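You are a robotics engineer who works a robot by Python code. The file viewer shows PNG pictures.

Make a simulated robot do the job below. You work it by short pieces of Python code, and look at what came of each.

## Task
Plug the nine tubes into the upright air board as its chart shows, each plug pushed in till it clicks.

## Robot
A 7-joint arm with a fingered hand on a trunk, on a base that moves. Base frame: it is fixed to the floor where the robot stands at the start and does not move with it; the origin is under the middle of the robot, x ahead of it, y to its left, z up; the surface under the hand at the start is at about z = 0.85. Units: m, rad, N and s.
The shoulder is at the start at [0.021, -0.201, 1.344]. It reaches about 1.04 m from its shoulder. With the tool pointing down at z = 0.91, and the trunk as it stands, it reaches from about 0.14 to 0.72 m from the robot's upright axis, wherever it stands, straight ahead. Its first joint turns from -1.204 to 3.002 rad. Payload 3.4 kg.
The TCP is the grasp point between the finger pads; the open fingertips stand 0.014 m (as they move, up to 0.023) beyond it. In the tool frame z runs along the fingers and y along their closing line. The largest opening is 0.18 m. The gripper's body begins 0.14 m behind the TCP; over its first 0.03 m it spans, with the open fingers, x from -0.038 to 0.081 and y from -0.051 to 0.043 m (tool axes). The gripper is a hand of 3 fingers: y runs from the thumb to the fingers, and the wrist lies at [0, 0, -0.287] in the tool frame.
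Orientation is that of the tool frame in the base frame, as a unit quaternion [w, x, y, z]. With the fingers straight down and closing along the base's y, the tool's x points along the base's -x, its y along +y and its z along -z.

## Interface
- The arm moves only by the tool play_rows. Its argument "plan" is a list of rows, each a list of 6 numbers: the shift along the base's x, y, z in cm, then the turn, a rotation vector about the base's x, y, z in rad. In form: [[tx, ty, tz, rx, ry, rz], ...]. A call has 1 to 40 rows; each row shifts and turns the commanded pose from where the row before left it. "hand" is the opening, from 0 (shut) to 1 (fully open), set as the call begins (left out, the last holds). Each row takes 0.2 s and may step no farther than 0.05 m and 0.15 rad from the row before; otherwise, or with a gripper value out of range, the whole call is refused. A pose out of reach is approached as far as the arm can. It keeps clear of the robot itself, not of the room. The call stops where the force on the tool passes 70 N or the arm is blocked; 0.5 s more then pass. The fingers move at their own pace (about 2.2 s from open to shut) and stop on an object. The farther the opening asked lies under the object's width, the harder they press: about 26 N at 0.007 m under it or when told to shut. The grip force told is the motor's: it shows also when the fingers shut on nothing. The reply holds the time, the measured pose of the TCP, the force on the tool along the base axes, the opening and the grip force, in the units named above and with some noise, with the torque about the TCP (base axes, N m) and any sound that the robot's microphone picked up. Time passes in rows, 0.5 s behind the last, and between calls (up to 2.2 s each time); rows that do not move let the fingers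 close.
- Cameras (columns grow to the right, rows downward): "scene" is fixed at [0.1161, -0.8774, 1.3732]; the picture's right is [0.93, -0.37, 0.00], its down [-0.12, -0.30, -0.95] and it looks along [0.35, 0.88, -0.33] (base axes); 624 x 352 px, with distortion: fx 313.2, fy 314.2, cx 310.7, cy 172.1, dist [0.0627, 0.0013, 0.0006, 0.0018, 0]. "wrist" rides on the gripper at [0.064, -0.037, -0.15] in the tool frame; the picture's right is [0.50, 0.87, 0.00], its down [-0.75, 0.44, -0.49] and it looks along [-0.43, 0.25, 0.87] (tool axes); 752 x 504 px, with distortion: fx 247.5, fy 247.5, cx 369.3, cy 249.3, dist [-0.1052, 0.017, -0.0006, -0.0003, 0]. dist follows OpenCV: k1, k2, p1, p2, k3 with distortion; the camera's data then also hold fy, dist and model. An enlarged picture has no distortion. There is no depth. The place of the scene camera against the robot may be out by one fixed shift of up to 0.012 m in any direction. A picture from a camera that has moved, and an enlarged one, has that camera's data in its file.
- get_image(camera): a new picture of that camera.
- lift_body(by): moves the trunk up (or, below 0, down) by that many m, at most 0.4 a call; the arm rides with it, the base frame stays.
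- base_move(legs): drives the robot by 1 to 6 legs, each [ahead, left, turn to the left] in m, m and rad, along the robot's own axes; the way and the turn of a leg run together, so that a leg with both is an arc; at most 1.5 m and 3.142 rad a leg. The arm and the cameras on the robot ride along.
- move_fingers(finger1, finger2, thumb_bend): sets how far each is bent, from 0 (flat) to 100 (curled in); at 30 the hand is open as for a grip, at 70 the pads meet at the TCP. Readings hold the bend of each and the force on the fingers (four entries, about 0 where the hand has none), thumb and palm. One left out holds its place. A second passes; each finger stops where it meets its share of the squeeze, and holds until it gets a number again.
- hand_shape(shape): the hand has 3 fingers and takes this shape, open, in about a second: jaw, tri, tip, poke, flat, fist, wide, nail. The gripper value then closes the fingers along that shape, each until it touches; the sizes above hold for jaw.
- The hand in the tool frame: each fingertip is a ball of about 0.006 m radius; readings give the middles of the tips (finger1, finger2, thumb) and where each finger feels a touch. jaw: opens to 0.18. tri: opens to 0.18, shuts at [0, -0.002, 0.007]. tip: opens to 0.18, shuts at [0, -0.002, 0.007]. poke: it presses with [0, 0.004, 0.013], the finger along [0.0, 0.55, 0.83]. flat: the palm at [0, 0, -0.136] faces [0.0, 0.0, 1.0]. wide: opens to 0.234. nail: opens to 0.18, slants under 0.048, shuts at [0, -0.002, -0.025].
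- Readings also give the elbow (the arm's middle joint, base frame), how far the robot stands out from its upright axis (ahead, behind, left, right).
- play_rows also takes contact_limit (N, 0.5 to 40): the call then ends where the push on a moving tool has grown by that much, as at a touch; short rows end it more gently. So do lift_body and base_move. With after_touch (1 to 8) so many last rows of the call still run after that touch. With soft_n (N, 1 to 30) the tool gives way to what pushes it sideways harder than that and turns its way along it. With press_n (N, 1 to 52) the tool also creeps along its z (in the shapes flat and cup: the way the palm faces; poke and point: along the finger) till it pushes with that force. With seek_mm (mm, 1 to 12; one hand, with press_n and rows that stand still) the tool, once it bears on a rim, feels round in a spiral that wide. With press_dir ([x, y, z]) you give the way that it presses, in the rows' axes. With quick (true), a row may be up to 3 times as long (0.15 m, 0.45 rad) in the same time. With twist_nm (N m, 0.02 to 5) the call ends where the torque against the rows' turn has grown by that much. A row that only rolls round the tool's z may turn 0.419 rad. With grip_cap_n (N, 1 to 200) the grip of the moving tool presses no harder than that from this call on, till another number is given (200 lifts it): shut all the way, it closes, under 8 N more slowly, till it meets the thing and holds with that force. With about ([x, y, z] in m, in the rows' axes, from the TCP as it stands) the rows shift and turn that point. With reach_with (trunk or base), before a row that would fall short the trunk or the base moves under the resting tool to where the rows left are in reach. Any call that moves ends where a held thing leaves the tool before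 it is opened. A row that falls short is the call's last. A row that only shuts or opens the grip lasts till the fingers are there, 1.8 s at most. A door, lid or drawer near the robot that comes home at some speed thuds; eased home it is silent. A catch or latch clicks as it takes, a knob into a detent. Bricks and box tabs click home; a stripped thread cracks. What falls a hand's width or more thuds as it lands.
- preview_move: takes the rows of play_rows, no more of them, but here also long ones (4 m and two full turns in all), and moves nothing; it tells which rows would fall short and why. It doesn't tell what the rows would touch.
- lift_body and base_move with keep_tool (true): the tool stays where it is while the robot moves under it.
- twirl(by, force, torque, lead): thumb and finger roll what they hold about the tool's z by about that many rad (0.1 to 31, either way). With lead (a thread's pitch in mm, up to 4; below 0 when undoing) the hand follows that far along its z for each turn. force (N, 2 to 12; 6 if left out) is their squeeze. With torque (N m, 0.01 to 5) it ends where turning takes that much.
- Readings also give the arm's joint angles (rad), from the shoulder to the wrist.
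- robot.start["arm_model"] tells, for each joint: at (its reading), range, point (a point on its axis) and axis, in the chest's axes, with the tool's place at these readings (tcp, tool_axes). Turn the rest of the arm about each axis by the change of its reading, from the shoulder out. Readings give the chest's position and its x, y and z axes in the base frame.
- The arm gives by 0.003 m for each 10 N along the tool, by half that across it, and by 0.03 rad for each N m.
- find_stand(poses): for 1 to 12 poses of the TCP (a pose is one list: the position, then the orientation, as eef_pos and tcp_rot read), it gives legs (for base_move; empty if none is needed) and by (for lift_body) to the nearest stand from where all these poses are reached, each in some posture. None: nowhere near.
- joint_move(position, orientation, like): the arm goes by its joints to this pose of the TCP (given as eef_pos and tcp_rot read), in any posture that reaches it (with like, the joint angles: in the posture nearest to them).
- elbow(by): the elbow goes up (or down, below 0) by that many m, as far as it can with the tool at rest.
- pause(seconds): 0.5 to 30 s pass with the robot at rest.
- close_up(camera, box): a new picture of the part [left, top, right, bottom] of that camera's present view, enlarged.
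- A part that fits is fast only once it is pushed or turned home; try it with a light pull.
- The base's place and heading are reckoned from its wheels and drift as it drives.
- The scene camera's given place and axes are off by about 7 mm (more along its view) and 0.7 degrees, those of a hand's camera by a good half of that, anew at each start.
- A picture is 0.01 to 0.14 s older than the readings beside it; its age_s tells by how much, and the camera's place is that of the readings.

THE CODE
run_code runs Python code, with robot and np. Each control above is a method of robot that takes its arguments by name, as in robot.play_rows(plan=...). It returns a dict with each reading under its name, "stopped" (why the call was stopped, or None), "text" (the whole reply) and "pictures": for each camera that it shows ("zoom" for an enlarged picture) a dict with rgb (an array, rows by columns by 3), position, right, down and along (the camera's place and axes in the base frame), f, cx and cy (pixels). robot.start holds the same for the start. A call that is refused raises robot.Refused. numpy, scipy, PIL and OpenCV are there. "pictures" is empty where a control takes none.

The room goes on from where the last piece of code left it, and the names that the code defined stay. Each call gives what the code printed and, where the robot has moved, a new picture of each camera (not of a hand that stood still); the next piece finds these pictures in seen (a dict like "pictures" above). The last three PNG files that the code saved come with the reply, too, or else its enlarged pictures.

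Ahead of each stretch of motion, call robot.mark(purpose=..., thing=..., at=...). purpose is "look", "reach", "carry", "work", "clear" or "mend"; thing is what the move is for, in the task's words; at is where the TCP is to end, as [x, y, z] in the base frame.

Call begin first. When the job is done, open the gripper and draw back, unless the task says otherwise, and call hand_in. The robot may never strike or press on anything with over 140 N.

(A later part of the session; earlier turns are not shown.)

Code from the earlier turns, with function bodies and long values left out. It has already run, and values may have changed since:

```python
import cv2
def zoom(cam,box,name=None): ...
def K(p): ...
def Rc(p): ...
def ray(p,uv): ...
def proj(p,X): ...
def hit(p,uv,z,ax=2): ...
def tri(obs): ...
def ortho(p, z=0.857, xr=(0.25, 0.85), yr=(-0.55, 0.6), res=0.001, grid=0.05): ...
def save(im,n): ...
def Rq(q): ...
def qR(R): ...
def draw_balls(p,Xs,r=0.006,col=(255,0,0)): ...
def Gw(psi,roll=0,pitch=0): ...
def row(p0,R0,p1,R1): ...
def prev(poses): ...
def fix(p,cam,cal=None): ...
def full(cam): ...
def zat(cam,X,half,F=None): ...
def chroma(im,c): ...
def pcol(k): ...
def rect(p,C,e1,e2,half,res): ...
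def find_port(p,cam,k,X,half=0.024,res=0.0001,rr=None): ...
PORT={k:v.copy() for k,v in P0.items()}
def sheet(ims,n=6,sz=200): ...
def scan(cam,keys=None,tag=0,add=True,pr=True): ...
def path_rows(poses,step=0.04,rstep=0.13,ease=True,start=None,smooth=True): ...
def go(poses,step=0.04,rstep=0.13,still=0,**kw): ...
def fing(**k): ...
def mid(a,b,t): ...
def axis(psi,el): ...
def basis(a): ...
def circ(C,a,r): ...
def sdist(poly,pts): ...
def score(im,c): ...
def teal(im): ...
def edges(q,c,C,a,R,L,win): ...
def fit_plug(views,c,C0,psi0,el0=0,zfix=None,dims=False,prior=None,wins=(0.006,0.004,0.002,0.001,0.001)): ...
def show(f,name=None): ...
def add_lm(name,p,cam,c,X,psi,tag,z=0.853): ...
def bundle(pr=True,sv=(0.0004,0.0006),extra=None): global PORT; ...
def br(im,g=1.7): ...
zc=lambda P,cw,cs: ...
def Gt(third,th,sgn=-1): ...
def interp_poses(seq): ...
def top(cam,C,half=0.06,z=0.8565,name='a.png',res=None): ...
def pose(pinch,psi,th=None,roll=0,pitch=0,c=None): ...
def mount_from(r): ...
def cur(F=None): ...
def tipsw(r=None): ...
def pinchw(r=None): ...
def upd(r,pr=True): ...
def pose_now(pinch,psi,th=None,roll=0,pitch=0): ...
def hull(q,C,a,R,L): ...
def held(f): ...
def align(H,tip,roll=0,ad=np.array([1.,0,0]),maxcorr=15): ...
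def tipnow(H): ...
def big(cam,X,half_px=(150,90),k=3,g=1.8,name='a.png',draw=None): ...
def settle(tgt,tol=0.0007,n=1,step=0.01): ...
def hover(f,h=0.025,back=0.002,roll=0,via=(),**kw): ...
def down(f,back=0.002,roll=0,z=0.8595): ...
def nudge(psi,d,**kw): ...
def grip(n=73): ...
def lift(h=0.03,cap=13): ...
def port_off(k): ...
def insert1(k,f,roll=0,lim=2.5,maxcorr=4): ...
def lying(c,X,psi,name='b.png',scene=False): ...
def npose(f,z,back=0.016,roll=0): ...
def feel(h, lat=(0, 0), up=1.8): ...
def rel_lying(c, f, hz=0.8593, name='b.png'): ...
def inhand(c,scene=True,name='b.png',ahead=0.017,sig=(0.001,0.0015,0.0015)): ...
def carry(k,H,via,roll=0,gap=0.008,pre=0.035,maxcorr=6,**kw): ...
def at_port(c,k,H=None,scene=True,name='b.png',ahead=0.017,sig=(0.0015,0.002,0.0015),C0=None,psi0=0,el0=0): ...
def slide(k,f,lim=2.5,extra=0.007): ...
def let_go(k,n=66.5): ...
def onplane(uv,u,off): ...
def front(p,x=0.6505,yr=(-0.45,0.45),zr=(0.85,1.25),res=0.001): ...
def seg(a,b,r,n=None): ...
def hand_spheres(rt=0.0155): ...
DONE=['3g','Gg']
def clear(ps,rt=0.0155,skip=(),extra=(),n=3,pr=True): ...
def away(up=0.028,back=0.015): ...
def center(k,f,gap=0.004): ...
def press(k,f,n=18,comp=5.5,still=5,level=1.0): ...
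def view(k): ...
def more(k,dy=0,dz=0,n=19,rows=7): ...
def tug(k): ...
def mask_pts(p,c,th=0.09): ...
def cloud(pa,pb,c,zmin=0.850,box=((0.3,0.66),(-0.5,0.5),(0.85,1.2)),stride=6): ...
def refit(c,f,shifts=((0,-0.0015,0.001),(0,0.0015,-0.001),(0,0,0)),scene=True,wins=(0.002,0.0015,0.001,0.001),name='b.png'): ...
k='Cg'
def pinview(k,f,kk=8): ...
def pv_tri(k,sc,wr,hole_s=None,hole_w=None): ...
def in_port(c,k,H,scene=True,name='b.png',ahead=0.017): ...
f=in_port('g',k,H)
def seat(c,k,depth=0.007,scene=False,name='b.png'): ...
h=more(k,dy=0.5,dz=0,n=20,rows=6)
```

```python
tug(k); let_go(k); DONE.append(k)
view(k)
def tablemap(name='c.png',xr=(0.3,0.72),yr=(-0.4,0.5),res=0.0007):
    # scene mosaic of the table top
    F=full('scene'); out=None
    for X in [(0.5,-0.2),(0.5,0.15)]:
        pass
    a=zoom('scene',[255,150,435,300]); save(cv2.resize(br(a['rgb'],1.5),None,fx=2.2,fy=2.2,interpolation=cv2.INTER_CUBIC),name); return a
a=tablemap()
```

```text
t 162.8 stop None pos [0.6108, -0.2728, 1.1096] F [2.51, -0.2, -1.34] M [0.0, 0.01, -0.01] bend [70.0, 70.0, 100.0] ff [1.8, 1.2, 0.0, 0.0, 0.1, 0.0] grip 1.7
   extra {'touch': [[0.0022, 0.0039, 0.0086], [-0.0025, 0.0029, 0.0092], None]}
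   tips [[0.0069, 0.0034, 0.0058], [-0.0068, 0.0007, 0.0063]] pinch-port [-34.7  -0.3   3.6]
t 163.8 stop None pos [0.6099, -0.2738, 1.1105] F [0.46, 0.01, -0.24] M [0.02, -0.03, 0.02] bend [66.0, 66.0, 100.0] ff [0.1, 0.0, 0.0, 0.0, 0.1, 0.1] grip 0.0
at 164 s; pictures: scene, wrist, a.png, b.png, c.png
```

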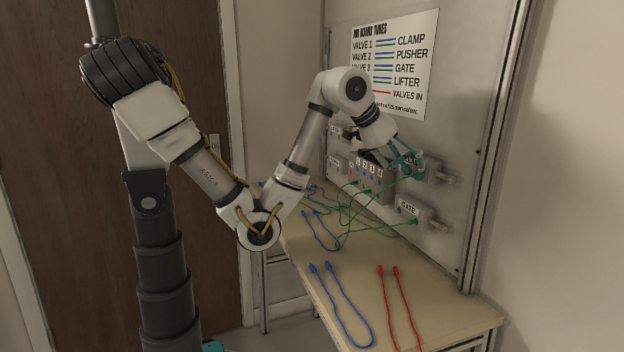

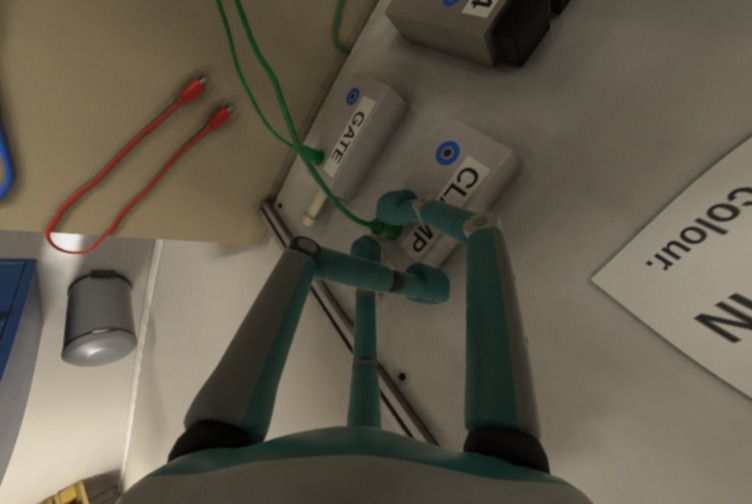

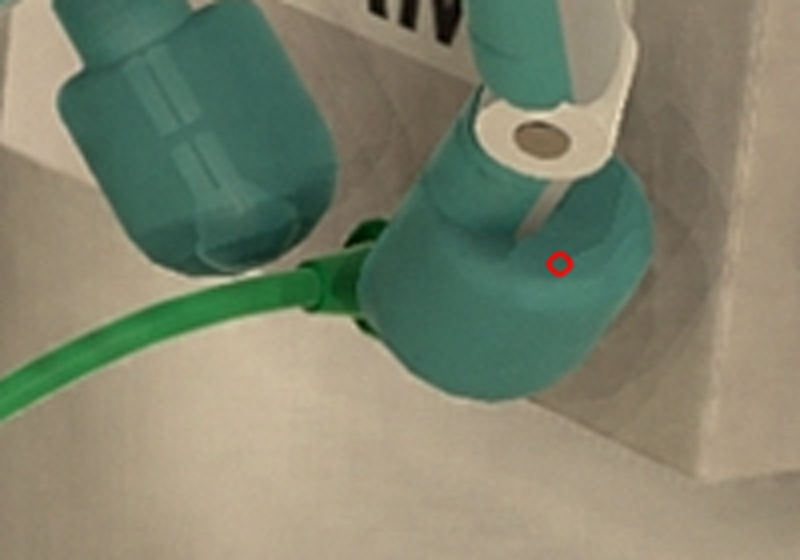

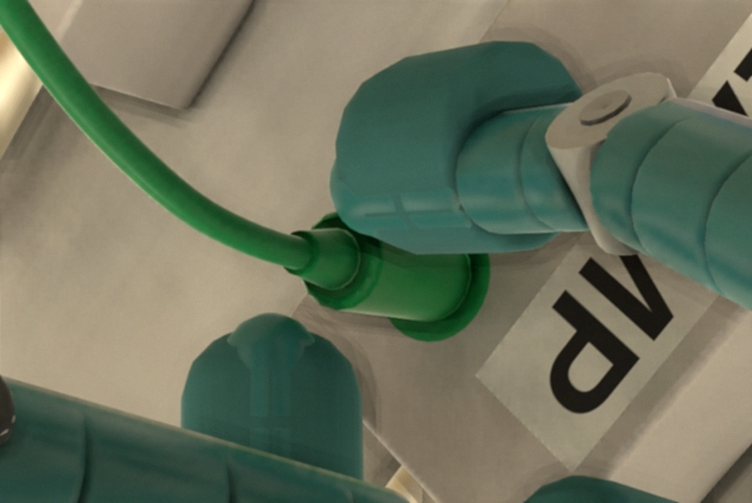

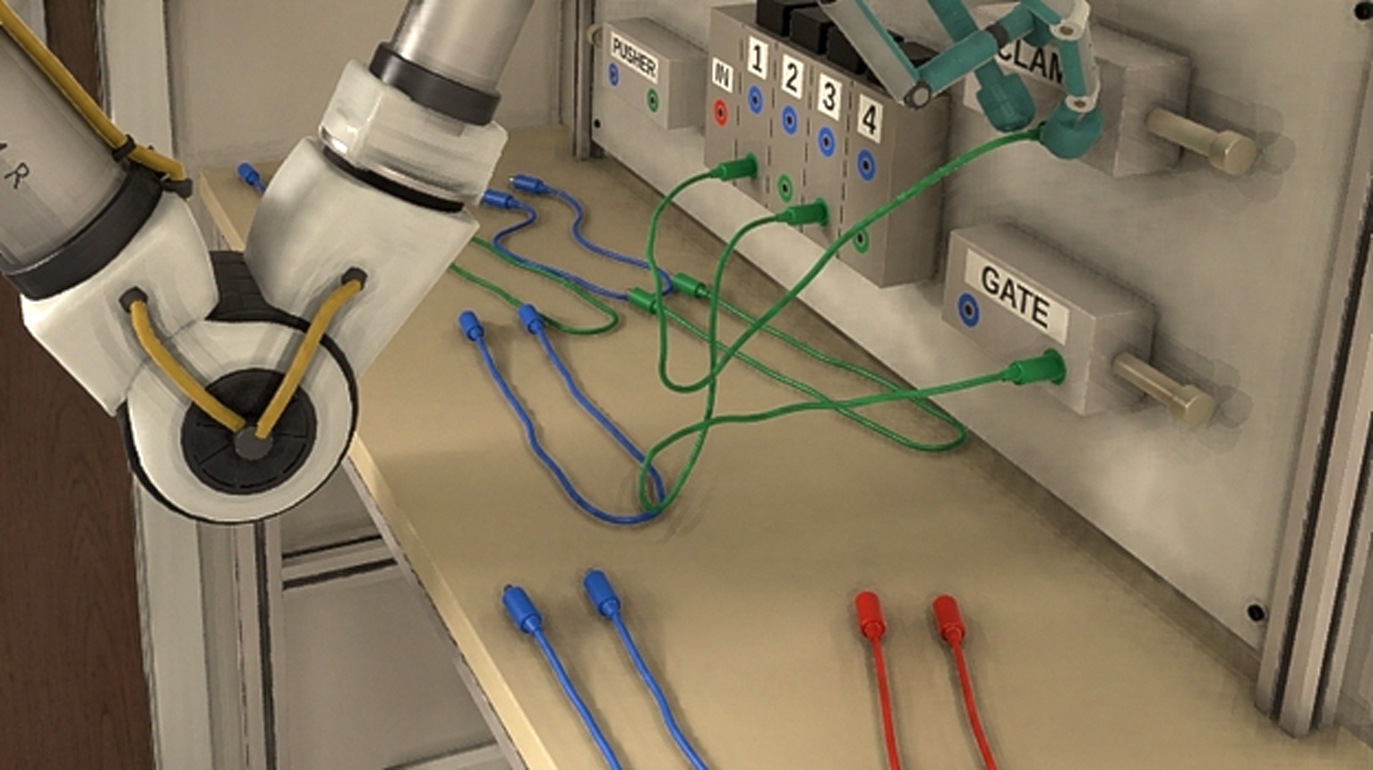

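```python
def lying_s(c,X,psi,name='b.png'):
    X=np.array([X[0],X[1],0.8565]); f=fit_plug([(zat('scene',X,0.03),'scene')],c,X,psi,zfix=0.8565); show(f,name); return f
fa=lying_s('b',(0.466,0.103),83,'a.png'); fb=lying_s('b',(0.509,0.098),83)
S,names=hand_spheres(0.0155); p,R=npose(fb,0.8593); Wd=p+S[:,:3]@R.T
for n_ in dict.fromkeys(names):
    i=[j for j,x in enumerate(names) if x==n_]; print(n_,Wd[i[0]].round(3),Wd[i[-1]].round(3),S[i[0],3])
poses=away()+[pose((0.54,-0.2,1.12),15),pose((0.50,-0.03,1.05),55),npose(fb,0.94)]
print(prev(poses)['text'])
```

```text
C [0.4664 0.1037 0.8565] psi 82.5 el -0.1 R 6.39 L 24.00 n [115] inl 60 sd [0.04 0.12 0.02] [0.2 0.1]
C [0.5102 0.0992 0.8565] psi 82.9 el -0.1 R 6.39 L 24.00 n [111] inl 59 sd [0.05 0.12 0.02] [0.2 0.1]
f1prox [ 0.466 -0.016  0.959] [0.453 0.043 0.927] 0.011
f1mid [0.453 0.043 0.927] [0.472 0.071 0.89 ] 0.009
f1dist [0.472 0.071 0.89 ] [0.495 0.085 0.86 ] 0.007
f1thim [0.49  0.085 0.865] [0.482 0.081 0.874] 0.011
f2prox [ 0.525 -0.023  0.959] [0.552 0.031 0.927] 0.011
f2mid [0.552 0.031 0.927] [0.541 0.063 0.89 ] 0.009
f2dist [0.541 0.063 0.89 ] [0.522 0.082 0.86 ] 0.007
f2thim [0.527 0.08  0.865] [0.533 0.074 0.874] 0.011
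thprox [ 0.491 -0.051  0.92 ] [0.498 0.002 0.875] 0.011
thmid [0.498 0.002 0.875] [0.504 0.053 0.904] 0.009
thtip [0.506 0.066 0.91 ] [0.508 0.078 0.92 ] 0.012
palm [ 0.491 -0.052  0.964] [ 0.491 -0.056  0.967] 0.047
flange [ 0.488 -0.079  0.987] [ 0.483 -0.117  1.019] 0.042
wrist [ 0.48  -0.145  1.043] [ 0.48  -0.145  1.043] 0.058
cam [ 0.425 -0.062  0.931] [ 0.459 -0.071  0.961] 0.02
every row is in reach
fingertips at the last pose, as now bent (base frame): [[0.495, 0.086, 0.939], [0.523, 0.083, 0.941], [0.509, 0.08, 1.005]]
at 164 s; pictures: scene, wrist, a.png, b.png
```

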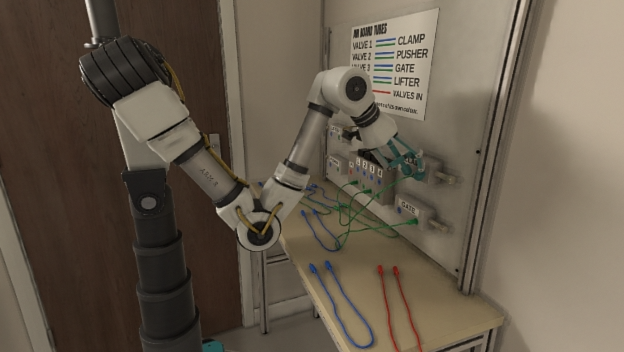

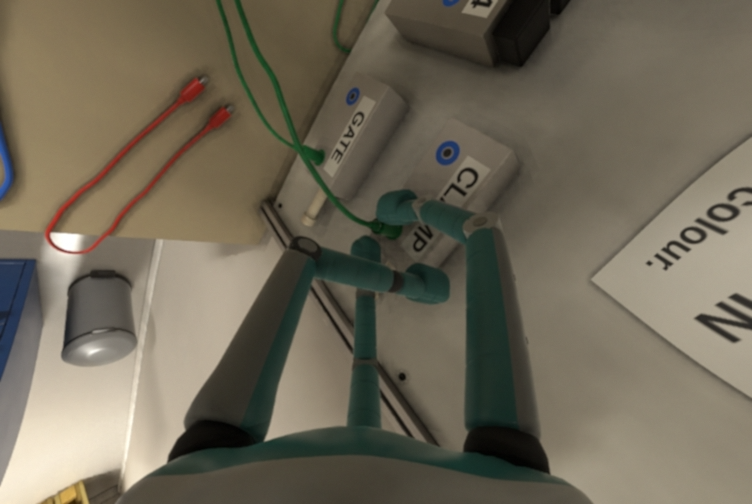

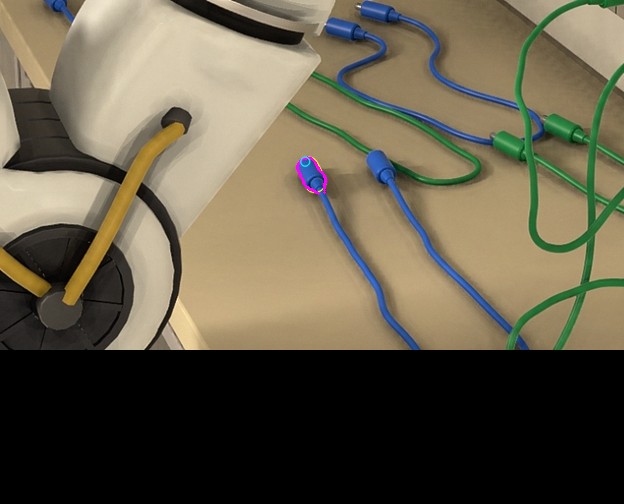

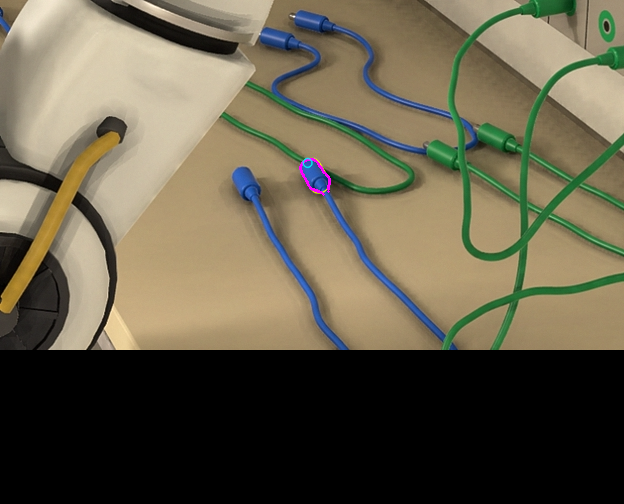

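```python
robot.mark(purpose='reach',thing='inner plug of the middle blue tube',at=[0.508,0.083,0.86])
go(poses,step=0.04,still=1)
f=lying('b',fb['C'],fb['psi'],scene=False)
top('wrist',(0.52,0.09),half=0.06,name='a.png');
```

```text
t 167.7 stop None pos [0.508, 0.0754, 0.9379] F [0.0, 0.2, 0.2] M [0.01, -0.01, 0.03] bend [66.0, 66.0, 100.0] ff [0.0, 0.0, 0.1, 0.0, 0.0, 0.1] grip 0.1
   err mm [-0.1  1.4 -0.7] deg [ 0.07 -0.01  0.06] q [0.265, 0.089, -0.33, 1.97, 0.918, -1.616, -0.78]
C [0.5087 0.0993 0.8565] psi 84.2 el 0.0 R 6.39 L 24.00 n [100] inl 97 sd [0.03 0.06 0.02] [0.2 0.1]
pinch rel to plug [-14.   -0.4  83.2]
at 168 s; pictures: scene, wrist, b.png, a.png
```

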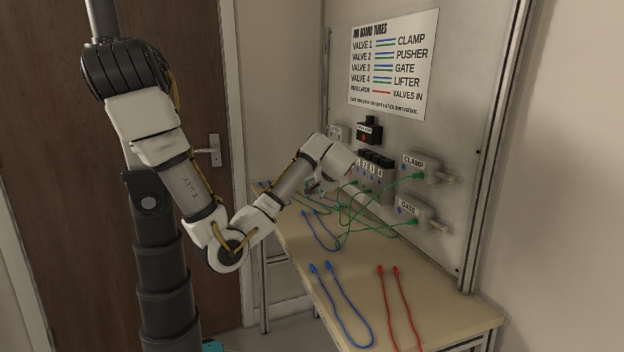

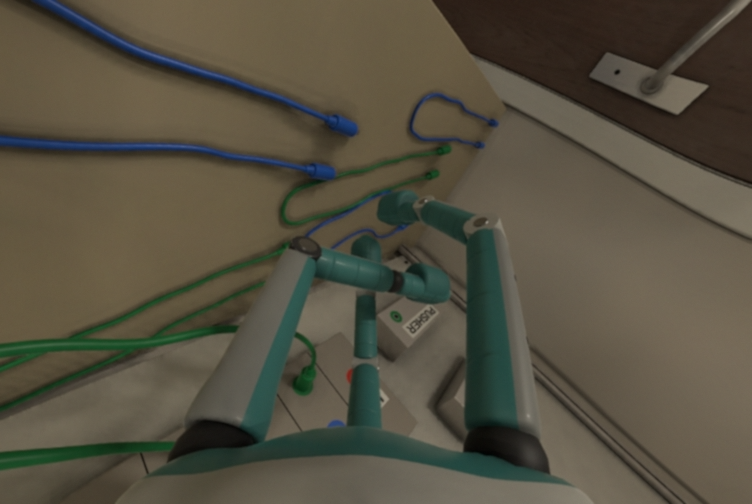

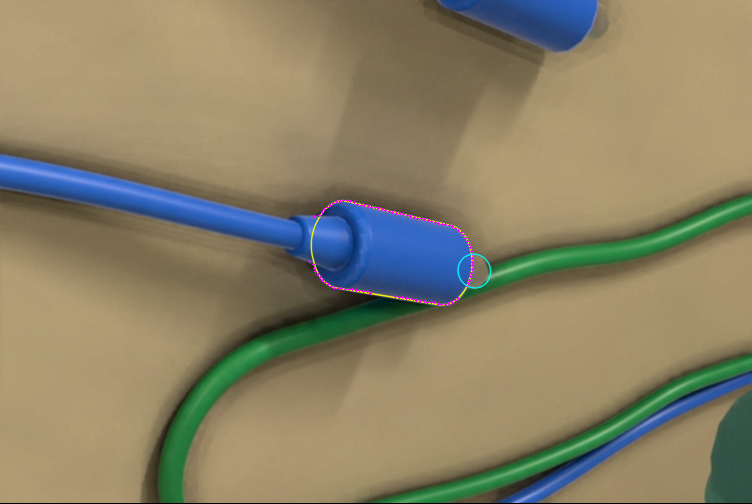

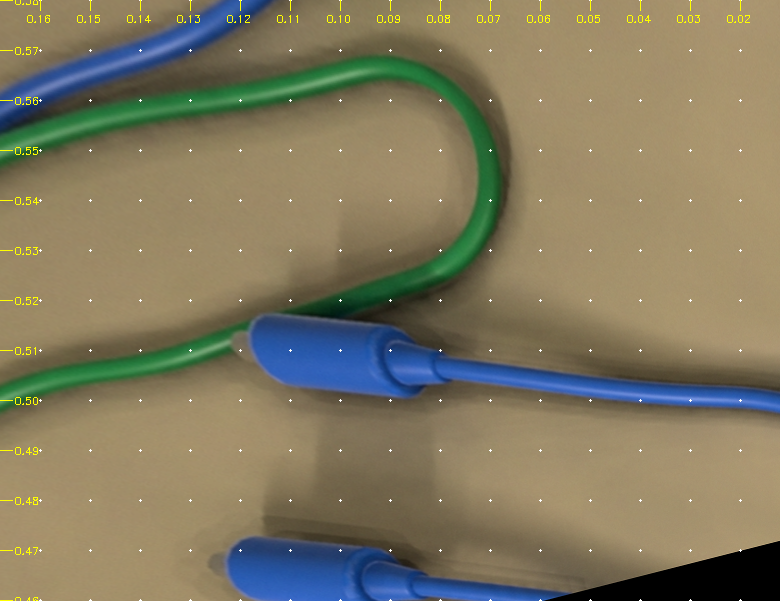

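```python
t=npose(f,0.877); t=(t[0]+Gw(f['psi'])@np.array([0,0.0007,0]),t[1])
go([t],step=0.025,still=1)
f=lying('b',f['C'],f['psi'],scene=False)
```

```text
t 169.0 stop None pos [0.5057, 0.0736, 0.8769] F [0.2, -0.2, 0.2] M [-0.01, -0.01, -0.02] bend [66.0, 66.0, 100.0] ff [0.0, 0.1, 0.0, 0.0, 0.0, 0.1] grip 0.0
   err mm [ 0.2 -0.3  0.4] deg [ 0.21  0.15 -0.6 ] q [0.218, 0.094, -0.337, 1.85, 0.915, -1.518, -0.915]
C [0.5093 0.0992 0.8565] psi 84.2 el -0.0 R 6.39 L 24.00 n [80] inl 61 sd [0.04 0.11 0.02] [0.2 0.1]
pinch rel to plug [-15.7   1.3  21.3]
at 169 s; pictures: scene, wrist, b.png
```

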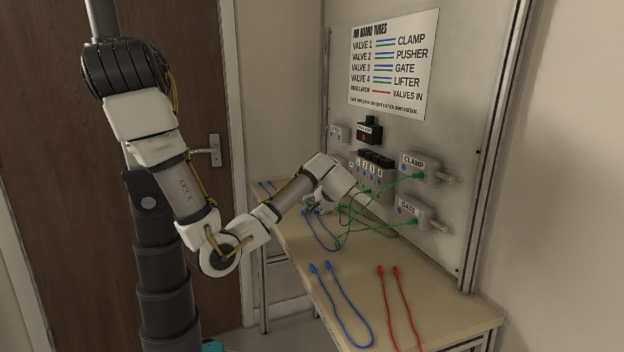

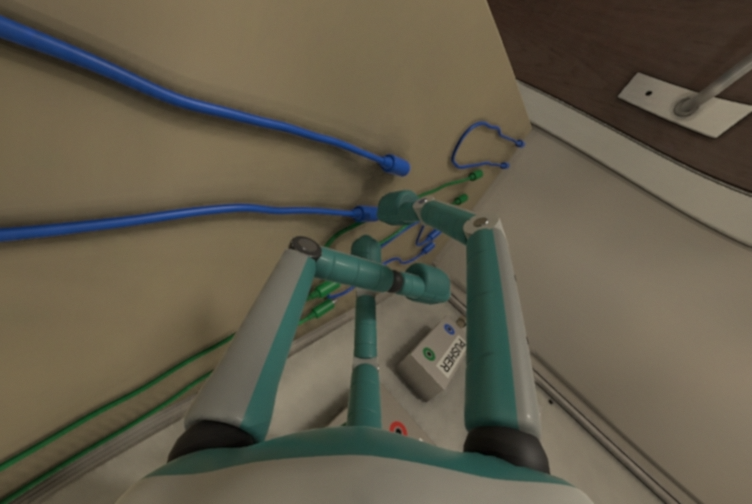

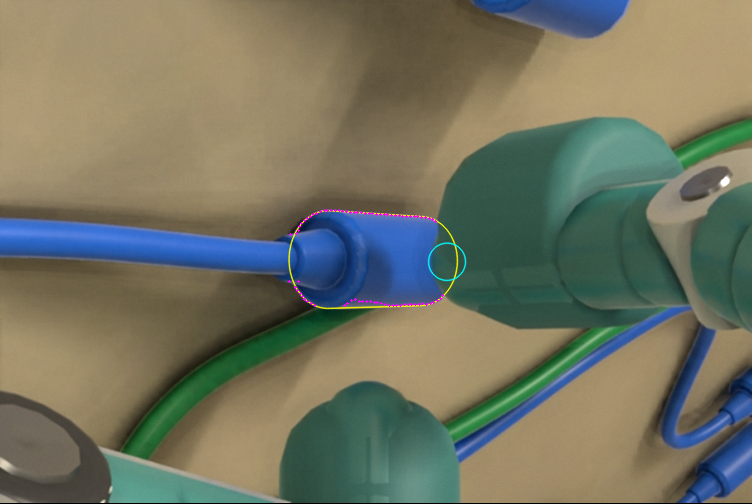

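```python
feel(20.3,lat=(0.3,0))
e=rel_lying('b',f)
a=zoom('scene',[290,160,400,250]); save(cv2.resize(br(a['rgb'],1.5),None,fx=2,fy=2,interpolation=cv2.INTER_CUBIC),'a.png')
```

```text
t 172.4 stop None pos [0.5068, 0.0731, 0.8572] F [-0.3, -0.7, -0.7] M [0.0, 0.02, -0.02] bend [66.0, 66.0, 100.0] ff [0.0, 0.0, 0.1, 0.1, 0.1, 0.0] grip 0.0
   extra {'a touch in row 11; it went on from row 15': ''}
   tips [[0.0129, 0.0085, 0.0081], [-0.0142, 0.0079, 0.0065]] [0.8596 0.8601]
C [0.5103 0.0997 0.8571] psi 85.7 el 0.0 R 6.40 L 24.00 n [70] inl 59 sd [0.06 0.1  0.02] [0.3 0.1]
   pinch rel to plug [-15.7   0.1   2.8] yaw diff -2.2
at 172 s; pictures: scene, wrist, b.png, a.png
```

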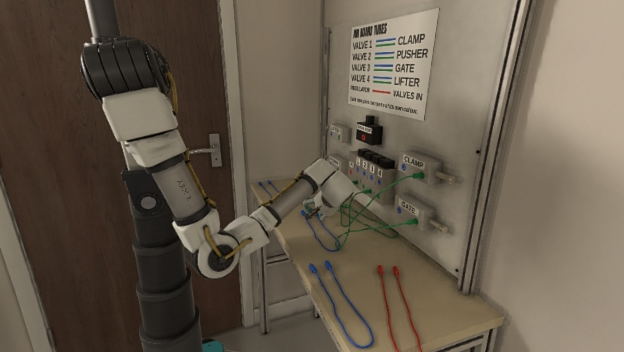

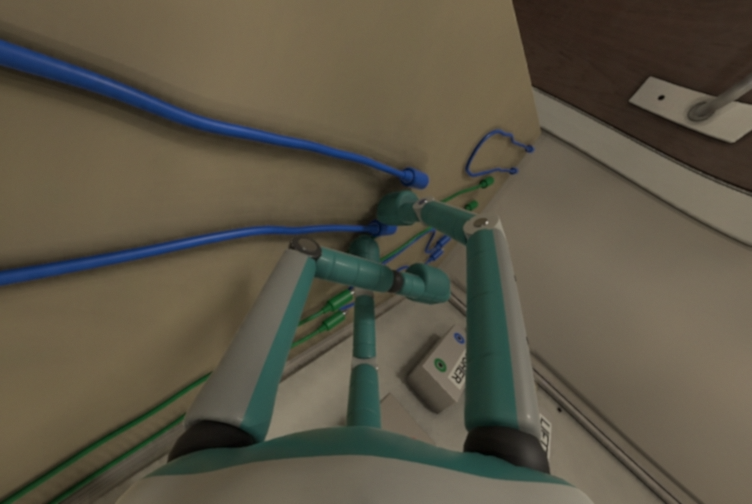

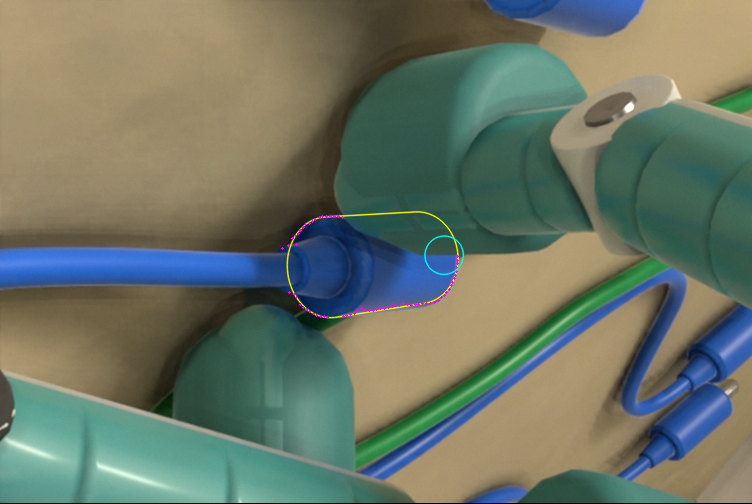

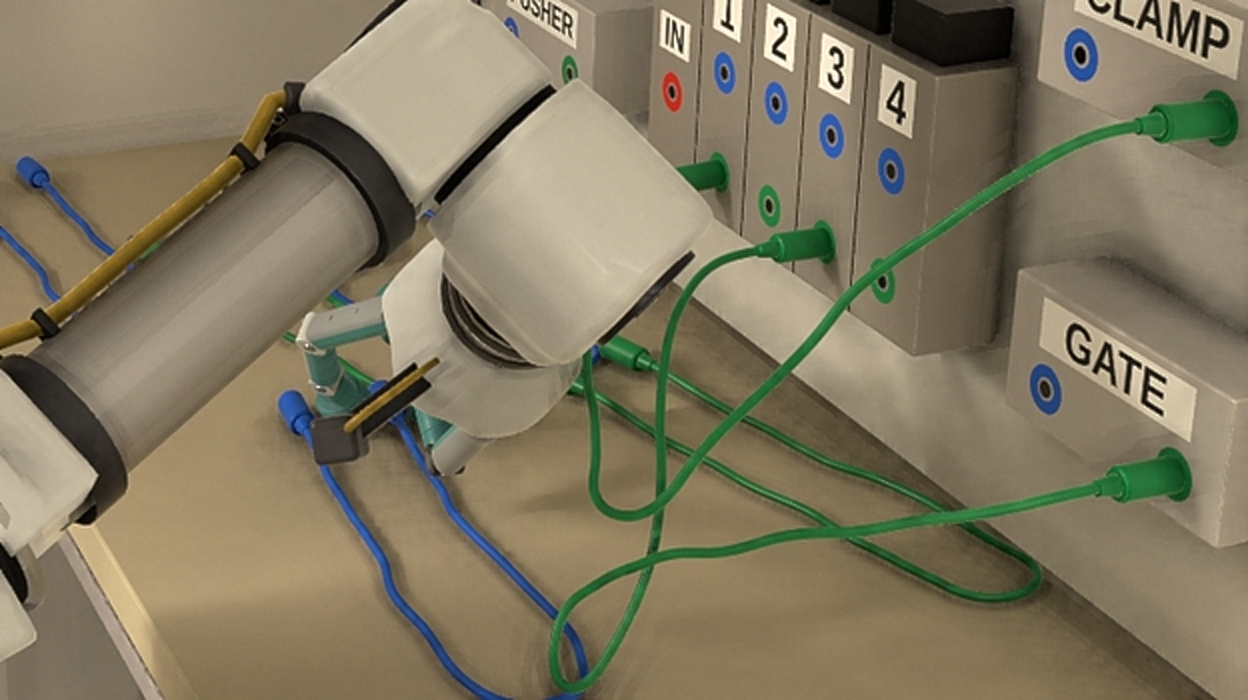

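```python
k='Gb'
ok=grip(73)
if ok:
    robot.mark(purpose='carry',thing='blue tube plug to GATE blue port',at=[0.61,-0.2,0.974])
    lift(0.025,cap=12)
    f=inhand('b',scene=False); H=f['H']
    via=[(0.49,0.03,0.94,65),(0.48,-0.10,0.975,30),(0.50,-0.19,0.98,5)]
    print(prev([pose(v[:3],v[3]) for v in via]+[align(H,PORT[k]-[0.009,0,0],0,maxcorr=5)])['text'])
```

```text
t 173.3 stop None pos [0.506, 0.0738, 0.8562] F [0.01, 0.95, 1.15] M [0.05, 0.0, -0.04] bend [69.0, 69.0, 100.0] ff [5.5, 5.7, 0.0, 0.0, 0.1, 0.0] grip 5.6
   extra {'touch': [[0.0073, 0.0047, 0.0124], [-0.007, 0.0052, 0.0114], None]}
   tips [[0.0083, 0.0035, 0.0058], [-0.0097, 0.0042, 0.0059]] [0.8584 0.8588]
t 174.5 stop None pos [0.5062, 0.0738, 0.8823] F [0.3, -0.4, 0.7] M [-0.01, 0.0, -0.01] bend [70.0, 70.0, 100.0] ff [3.7, 3.8, 0.0, 0.1, 0.0, 0.0] grip 3.6
   extra {'touch': [[0.0027, 0.0016, 0.0062], [-0.0036, 0.0026, 0.0062], None]}
   tips [[0.0083, 0.0007, 0.0051], [-0.0073, 0.0012, 0.0043]]
C [0.5072 0.093  0.8826] psi 91.0 el 14.6 R 6.40 L 24.00 n [35] inl 28 sd [0.51 0.94 0.44] [1.1 1.1]
   neck rel to pinch mm [-0.5 -0.6 -1.9] yaw 7.1 pitch 14.4
every row is in reach
fingertips at the last pose, as now bent (base frame): [[0.605, -0.195, 0.969], [0.604, -0.211, 0.969], [0.611, -0.203, 1.037]]
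at 175 s; pictures: scene, wrist, b.png
```

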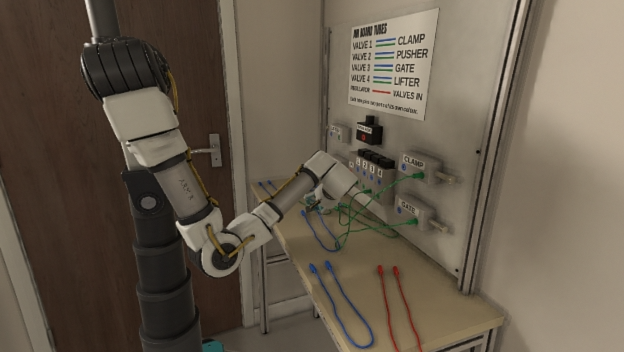

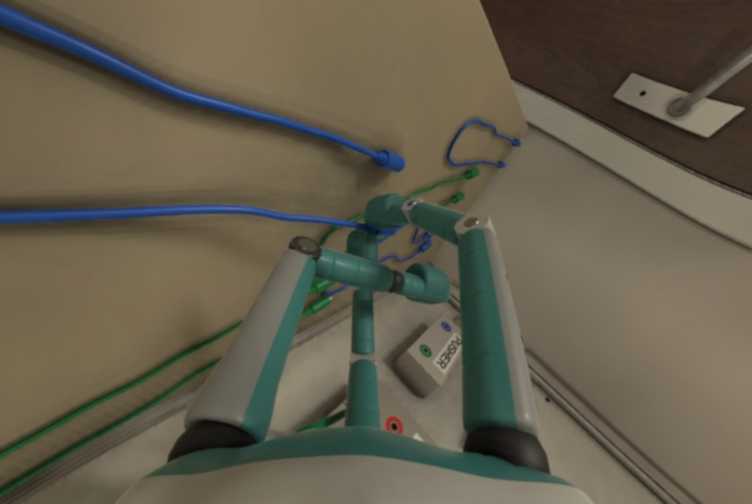

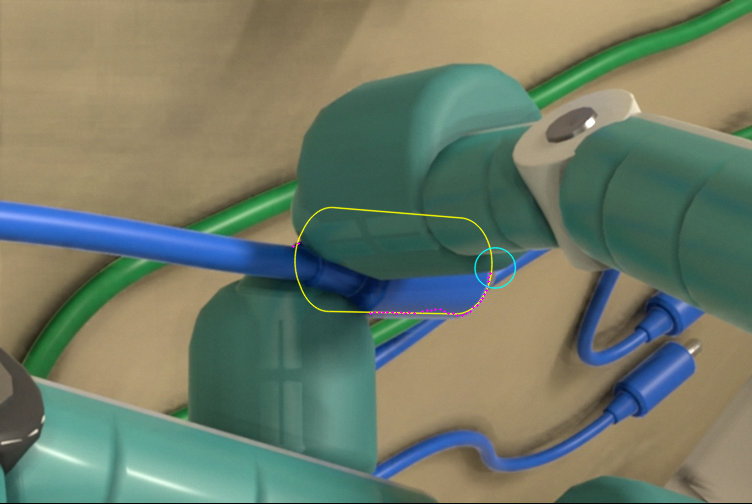

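```python
grip(73)
f=inhand('b',scene=False); H=f['H']
a=zat('scene',pinchw(),0.04); save(cv2.resize(br(a['rgb'],1.5),None,fx=2,fy=2,interpolation=cv2.INTER_CUBIC),'a.png')
```

```text
t 175.5 stop None pos [0.5063, 0.0737, 0.8823] F [-0.05, -0.05, 0.03] M [0.02, 0.0, 0.03] bend [70.0, 70.0, 100.0] ff [6.4, 6.4, 0.1, 0.0, 0.0, 0.1] grip 6.8
   extra {'touch': [[0.0029, 0.0055, 0.0063], [-0.0027, 0.0039, 0.006], None]}
   tips [[0.007, 0.0046, 0.005], [-0.0065, 0.0028, 0.0051]] [0.8826 0.8811]
C [0.5069 0.0942 0.8845] psi 89.9 el 21.3 R 6.40 L 24.00 n [31] inl 30 sd [0.49 0.91 0.41] [1.2 1.3]
   neck rel to pinch mm [-0.7  0.4 -3.5] yaw 6.0 pitch 21.1
at 176 s; pictures: scene, wrist, b.png, a.png
```

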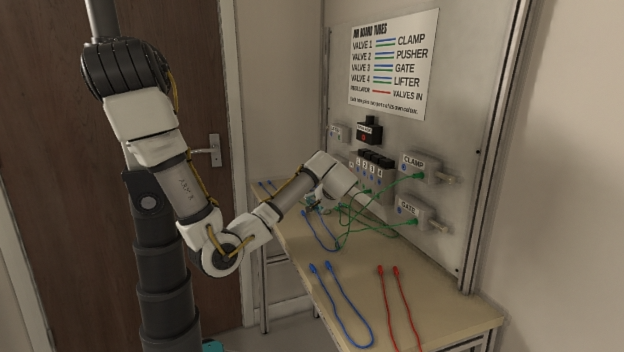

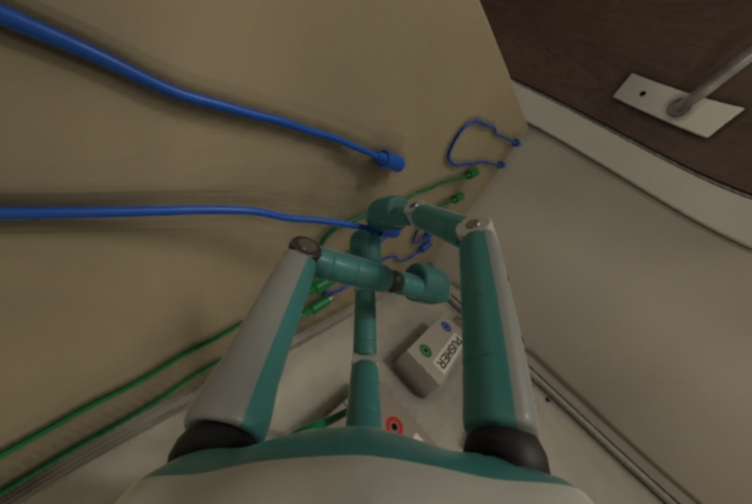

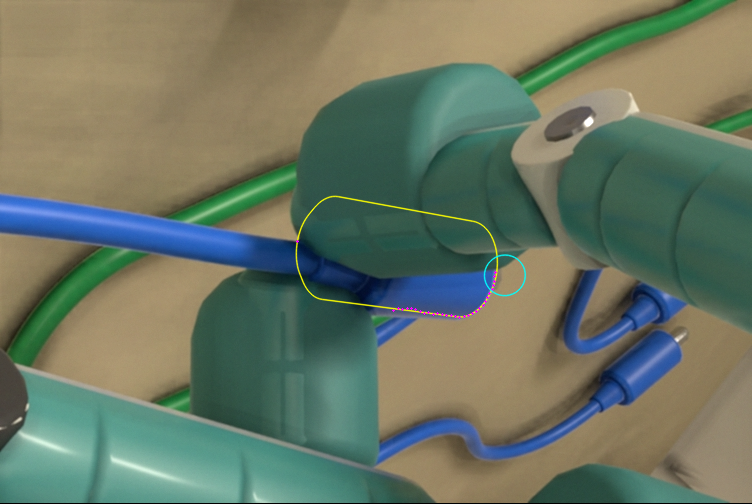

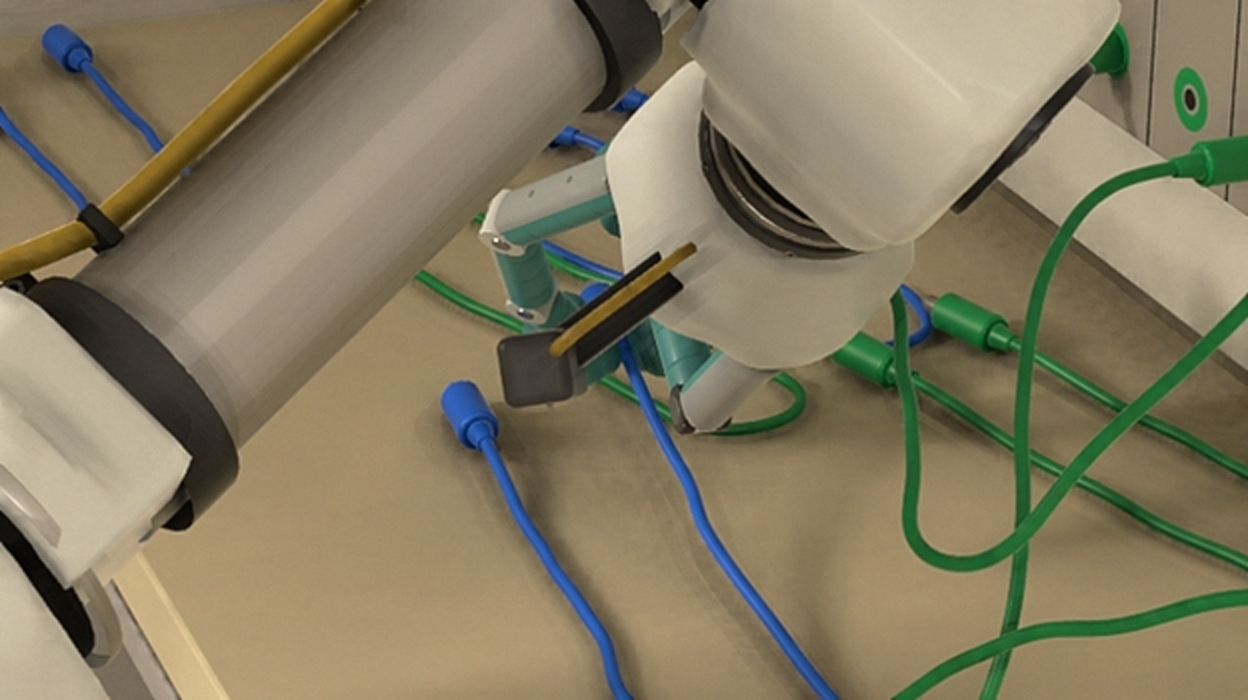

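```python
pre=align(H,PORT[k]-[0.095,-0.003,-0.003],0,maxcorr=8)
poses=[pose(v[:3],v[3]) for v in via[:2]]+[pre]
t=prev(poses)['text']; print(t)
if 'every row' in t:
    go(poses,step=0.035,still=1)
    f=inhand('b',scene=True); H=f['H']
    a=zoom('scene',[300,150,440,270]); save(cv2.resize(br(a['rgb'],1.5),None,fx=2,fy=2,interpolation=cv2.INTER_CUBIC),'a.png')
```

```text
every row is in reach
fingertips at the last pose, as now bent (base frame): [[0.519, -0.193, 0.972], [0.518, -0.207, 0.971], [0.527, -0.2, 1.037]]
t 178.9 stop None pos [0.5131, -0.2007, 0.9726] F [-0.7, 0.7, -0.2] M [0.01, 0.0, 0.03] bend [70.0, 70.0, 100.0] ff [6.4, 6.3, 0.0, 0.0, 0.0, 0.0] grip 5.6
   extra {'touch': [[0.0029, 0.0042, 0.0061], [-0.0035, 0.0046, 0.0053], None]}
   err mm [-1.5  0.3 -0.7] deg [-0.01  0.23 -0.26] q [-0.033, -0.185, -0.161, 2.34, -0.274, -1.583, 0.012]
C [ 0.5368 -0.1999  0.9707] psi -2.0 el 3.0 R 6.40 L 24.00 n [34, 19] inl 44 sd [0.16 0.19 0.25] [1.2 1.5]
   neck rel to pinch mm [ 0.7  0.4 -0.3] yaw 0.4 pitch 11.0
at 179 s; pictures: scene, wrist, b.png, a.png
```

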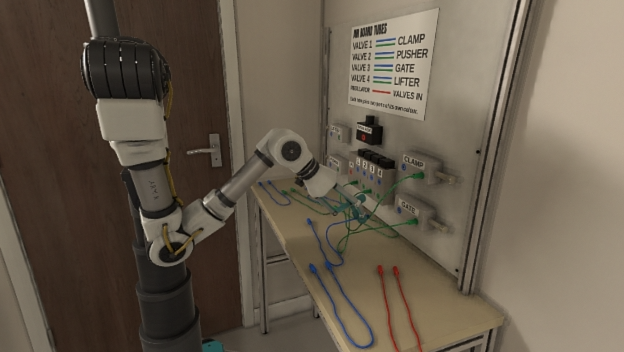

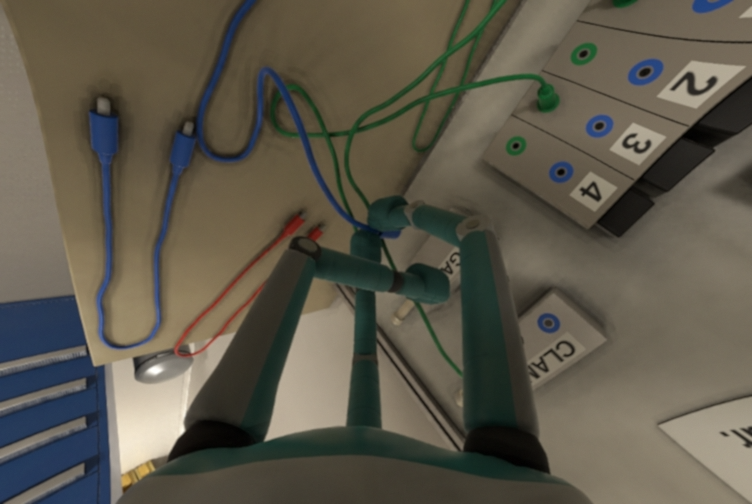

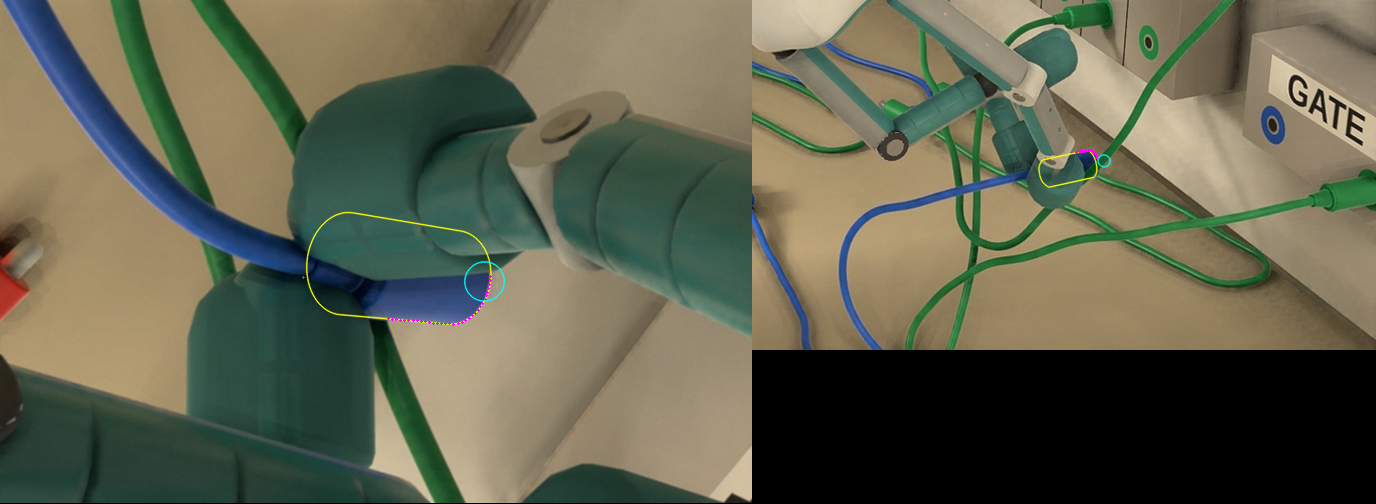

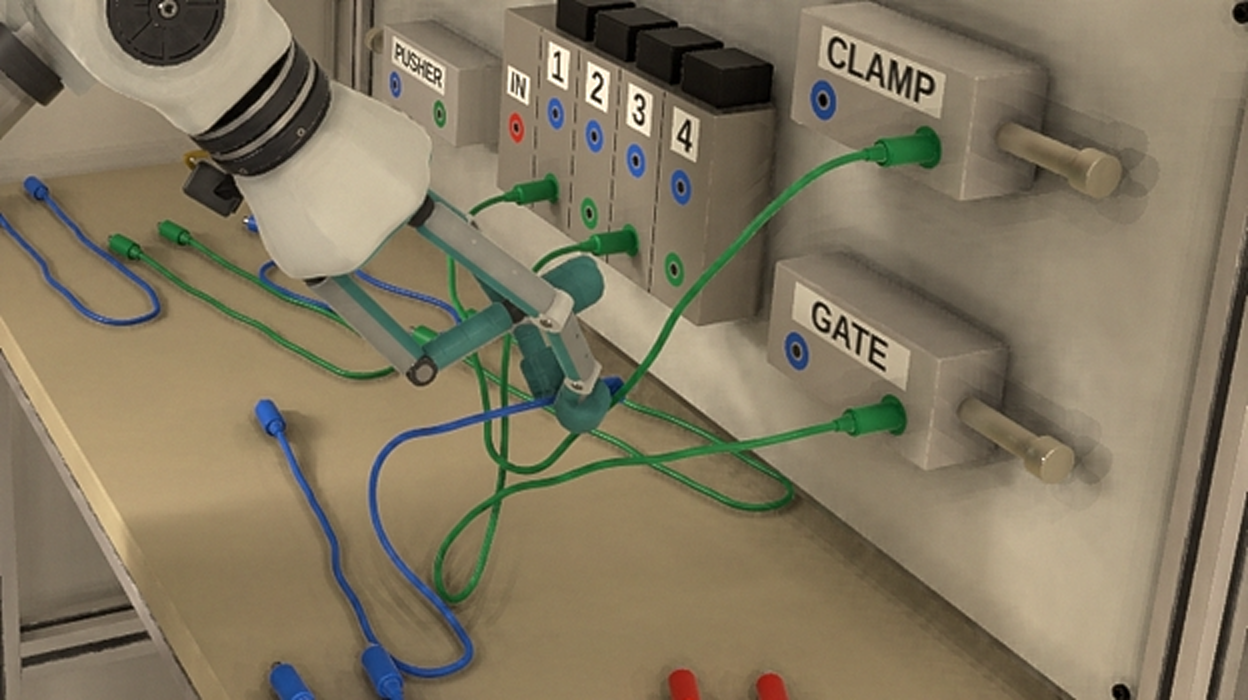

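```python
def curve3d(ps,S,pw,Wp):
    Wp=np.array(Wp,float); t=np.r_[0,np.cumsum(np.linalg.norm(np.diff(Wp,axis=0),axis=1))]; tt=np.linspace(0,t[-1],250)
    Wd=np.stack([np.interp(tt,t,Wp[:,0]),np.interp(tt,t,Wp[:,1])],1); RW=[ray(pw,w) for w in Wd]; out=[]
    for s in S:
        o,v=ray(ps,s); ds=[]
        for o2,v2 in RW:
            n=np.cross(v,v2); ds.append((o2-o)@n/np.linalg.norm(n))
        ds=np.array(ds); ks=np.where(np.sign(ds[:-1])!=np.sign(ds[1:]))[0]
        c=[tri([(ps,s),(pw,Wd[j])])[0].round(3) for j in ks]; out.append(c); print(np.round(s),[x.tolist() for x in c])
    return out
Wf=fix(full('wrist'),'wrist'); As=fix(a,'scene')
Sp=np.array([(870,155),(820,175),(760,220),(700,285),(660,345),(625,395),(575,435),(545,462),(520,470),(495,455),(486,420)])/2
curve3d(As,Sp,Wf,[(462,377),(440,350),(422,315),(400,280),(385,255),(380,240),(366,203),(352,178),(348,150),(358,122),(385,103),(420,78),(445,55),(475,33),(505,0)])
print('pinch',pinchw(),'tip',f['tip'])
save(cv2.resize(br(Wf['rgb'],1.5)[50:420,230:560],None,fx=3,fy=3,interpolation=cv2.INTER_CUBIC),'a.png')
```

```text
[435.  78.] []
[410.  88.] []
[380. 110.] [[0.576, -0.261, 1.076]]
[350. 142.] [[0.56, -0.244, 1.042]]
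[330. 172.] [[0.551, -0.23, 1.007]]
[312. 198.] [[0.542, -0.218, 0.978], [0.714, 0.045, 0.822]]
[288. 218.] [[0.531, -0.195, 0.948], [0.61, -0.067, 0.869]]
[272. 231.] [[0.523, -0.183, 0.929], [0.561, -0.117, 0.886]]
[260. 235.] [[0.517, -0.169, 0.918], [0.535, -0.138, 0.898]]
[248. 228.] [[0.513, -0.151, 0.918], [0.517, -0.144, 0.913]]
[243. 210.] [[0.497, -0.169, 0.949], [0.521, -0.126, 0.923]]
pinch [ 0.519  -0.1995  0.9702] tip [ 0.5587 -0.2006  0.9719]
at 179 s; pictures: a.png
```

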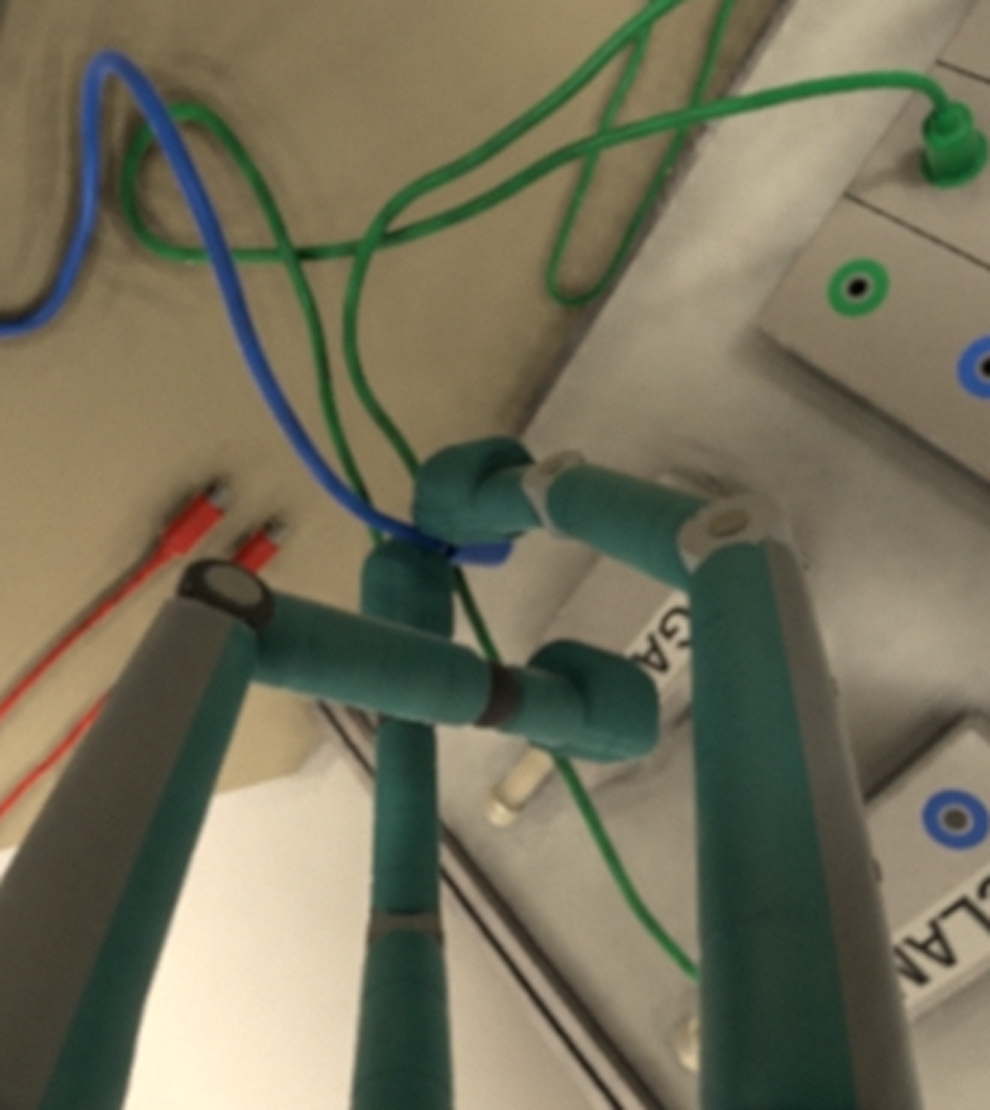

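```python
t=align(H,PORT[k]-[0.007,0,0],0,maxcorr=9); clear(t)
t0=(t[0]-[0.02,0,0],t[1])
go([t0,t],step=0.02,still=1)
f=at_port('b',k,H,scene=True); pinview(k,f)
```

```text
clear [(32, 'G', 'thtip'), (34, 'Ggtube', 'f2thim'), (36, 'Ggplug', 'f2thim')]
t 180.9 stop None pos [0.5976, -0.2003, 0.9758] F [-0.2, -0.2, -0.7] M [0.02, 0.02, -0.02] bend [70.0, 70.0, 100.0] ff [6.3, 6.4, 0.0, 0.0, 0.0, 0.0] grip 6.3
   extra {'touch': [[0.0026, 0.0039, 0.0064], [-0.0026, 0.0038, 0.0053], None]}
   err mm [0.7 0.5 0.8] deg [-0.25 -0.03  0.06] q [0.188, -0.15, -0.106, 2.112, -0.19, -1.588, 0.012]
   view offset mm [ 0.   0.2 -0.2] ['4g', '4b']
C [ 0.6229 -0.1997  0.9733] psi -2.5 el 3.5 R 6.40 L 24.00 n [37, 29] inl 63 sd [0.05 0.11 0.16] [0.8 1.1]
   neck rel to pinch [ 1.2  1.1 -1.4] tip - port mm [-6.1 -0.8  0.8]
split at 720
at 181 s; pictures: scene, wrist, b.png, a.png
```

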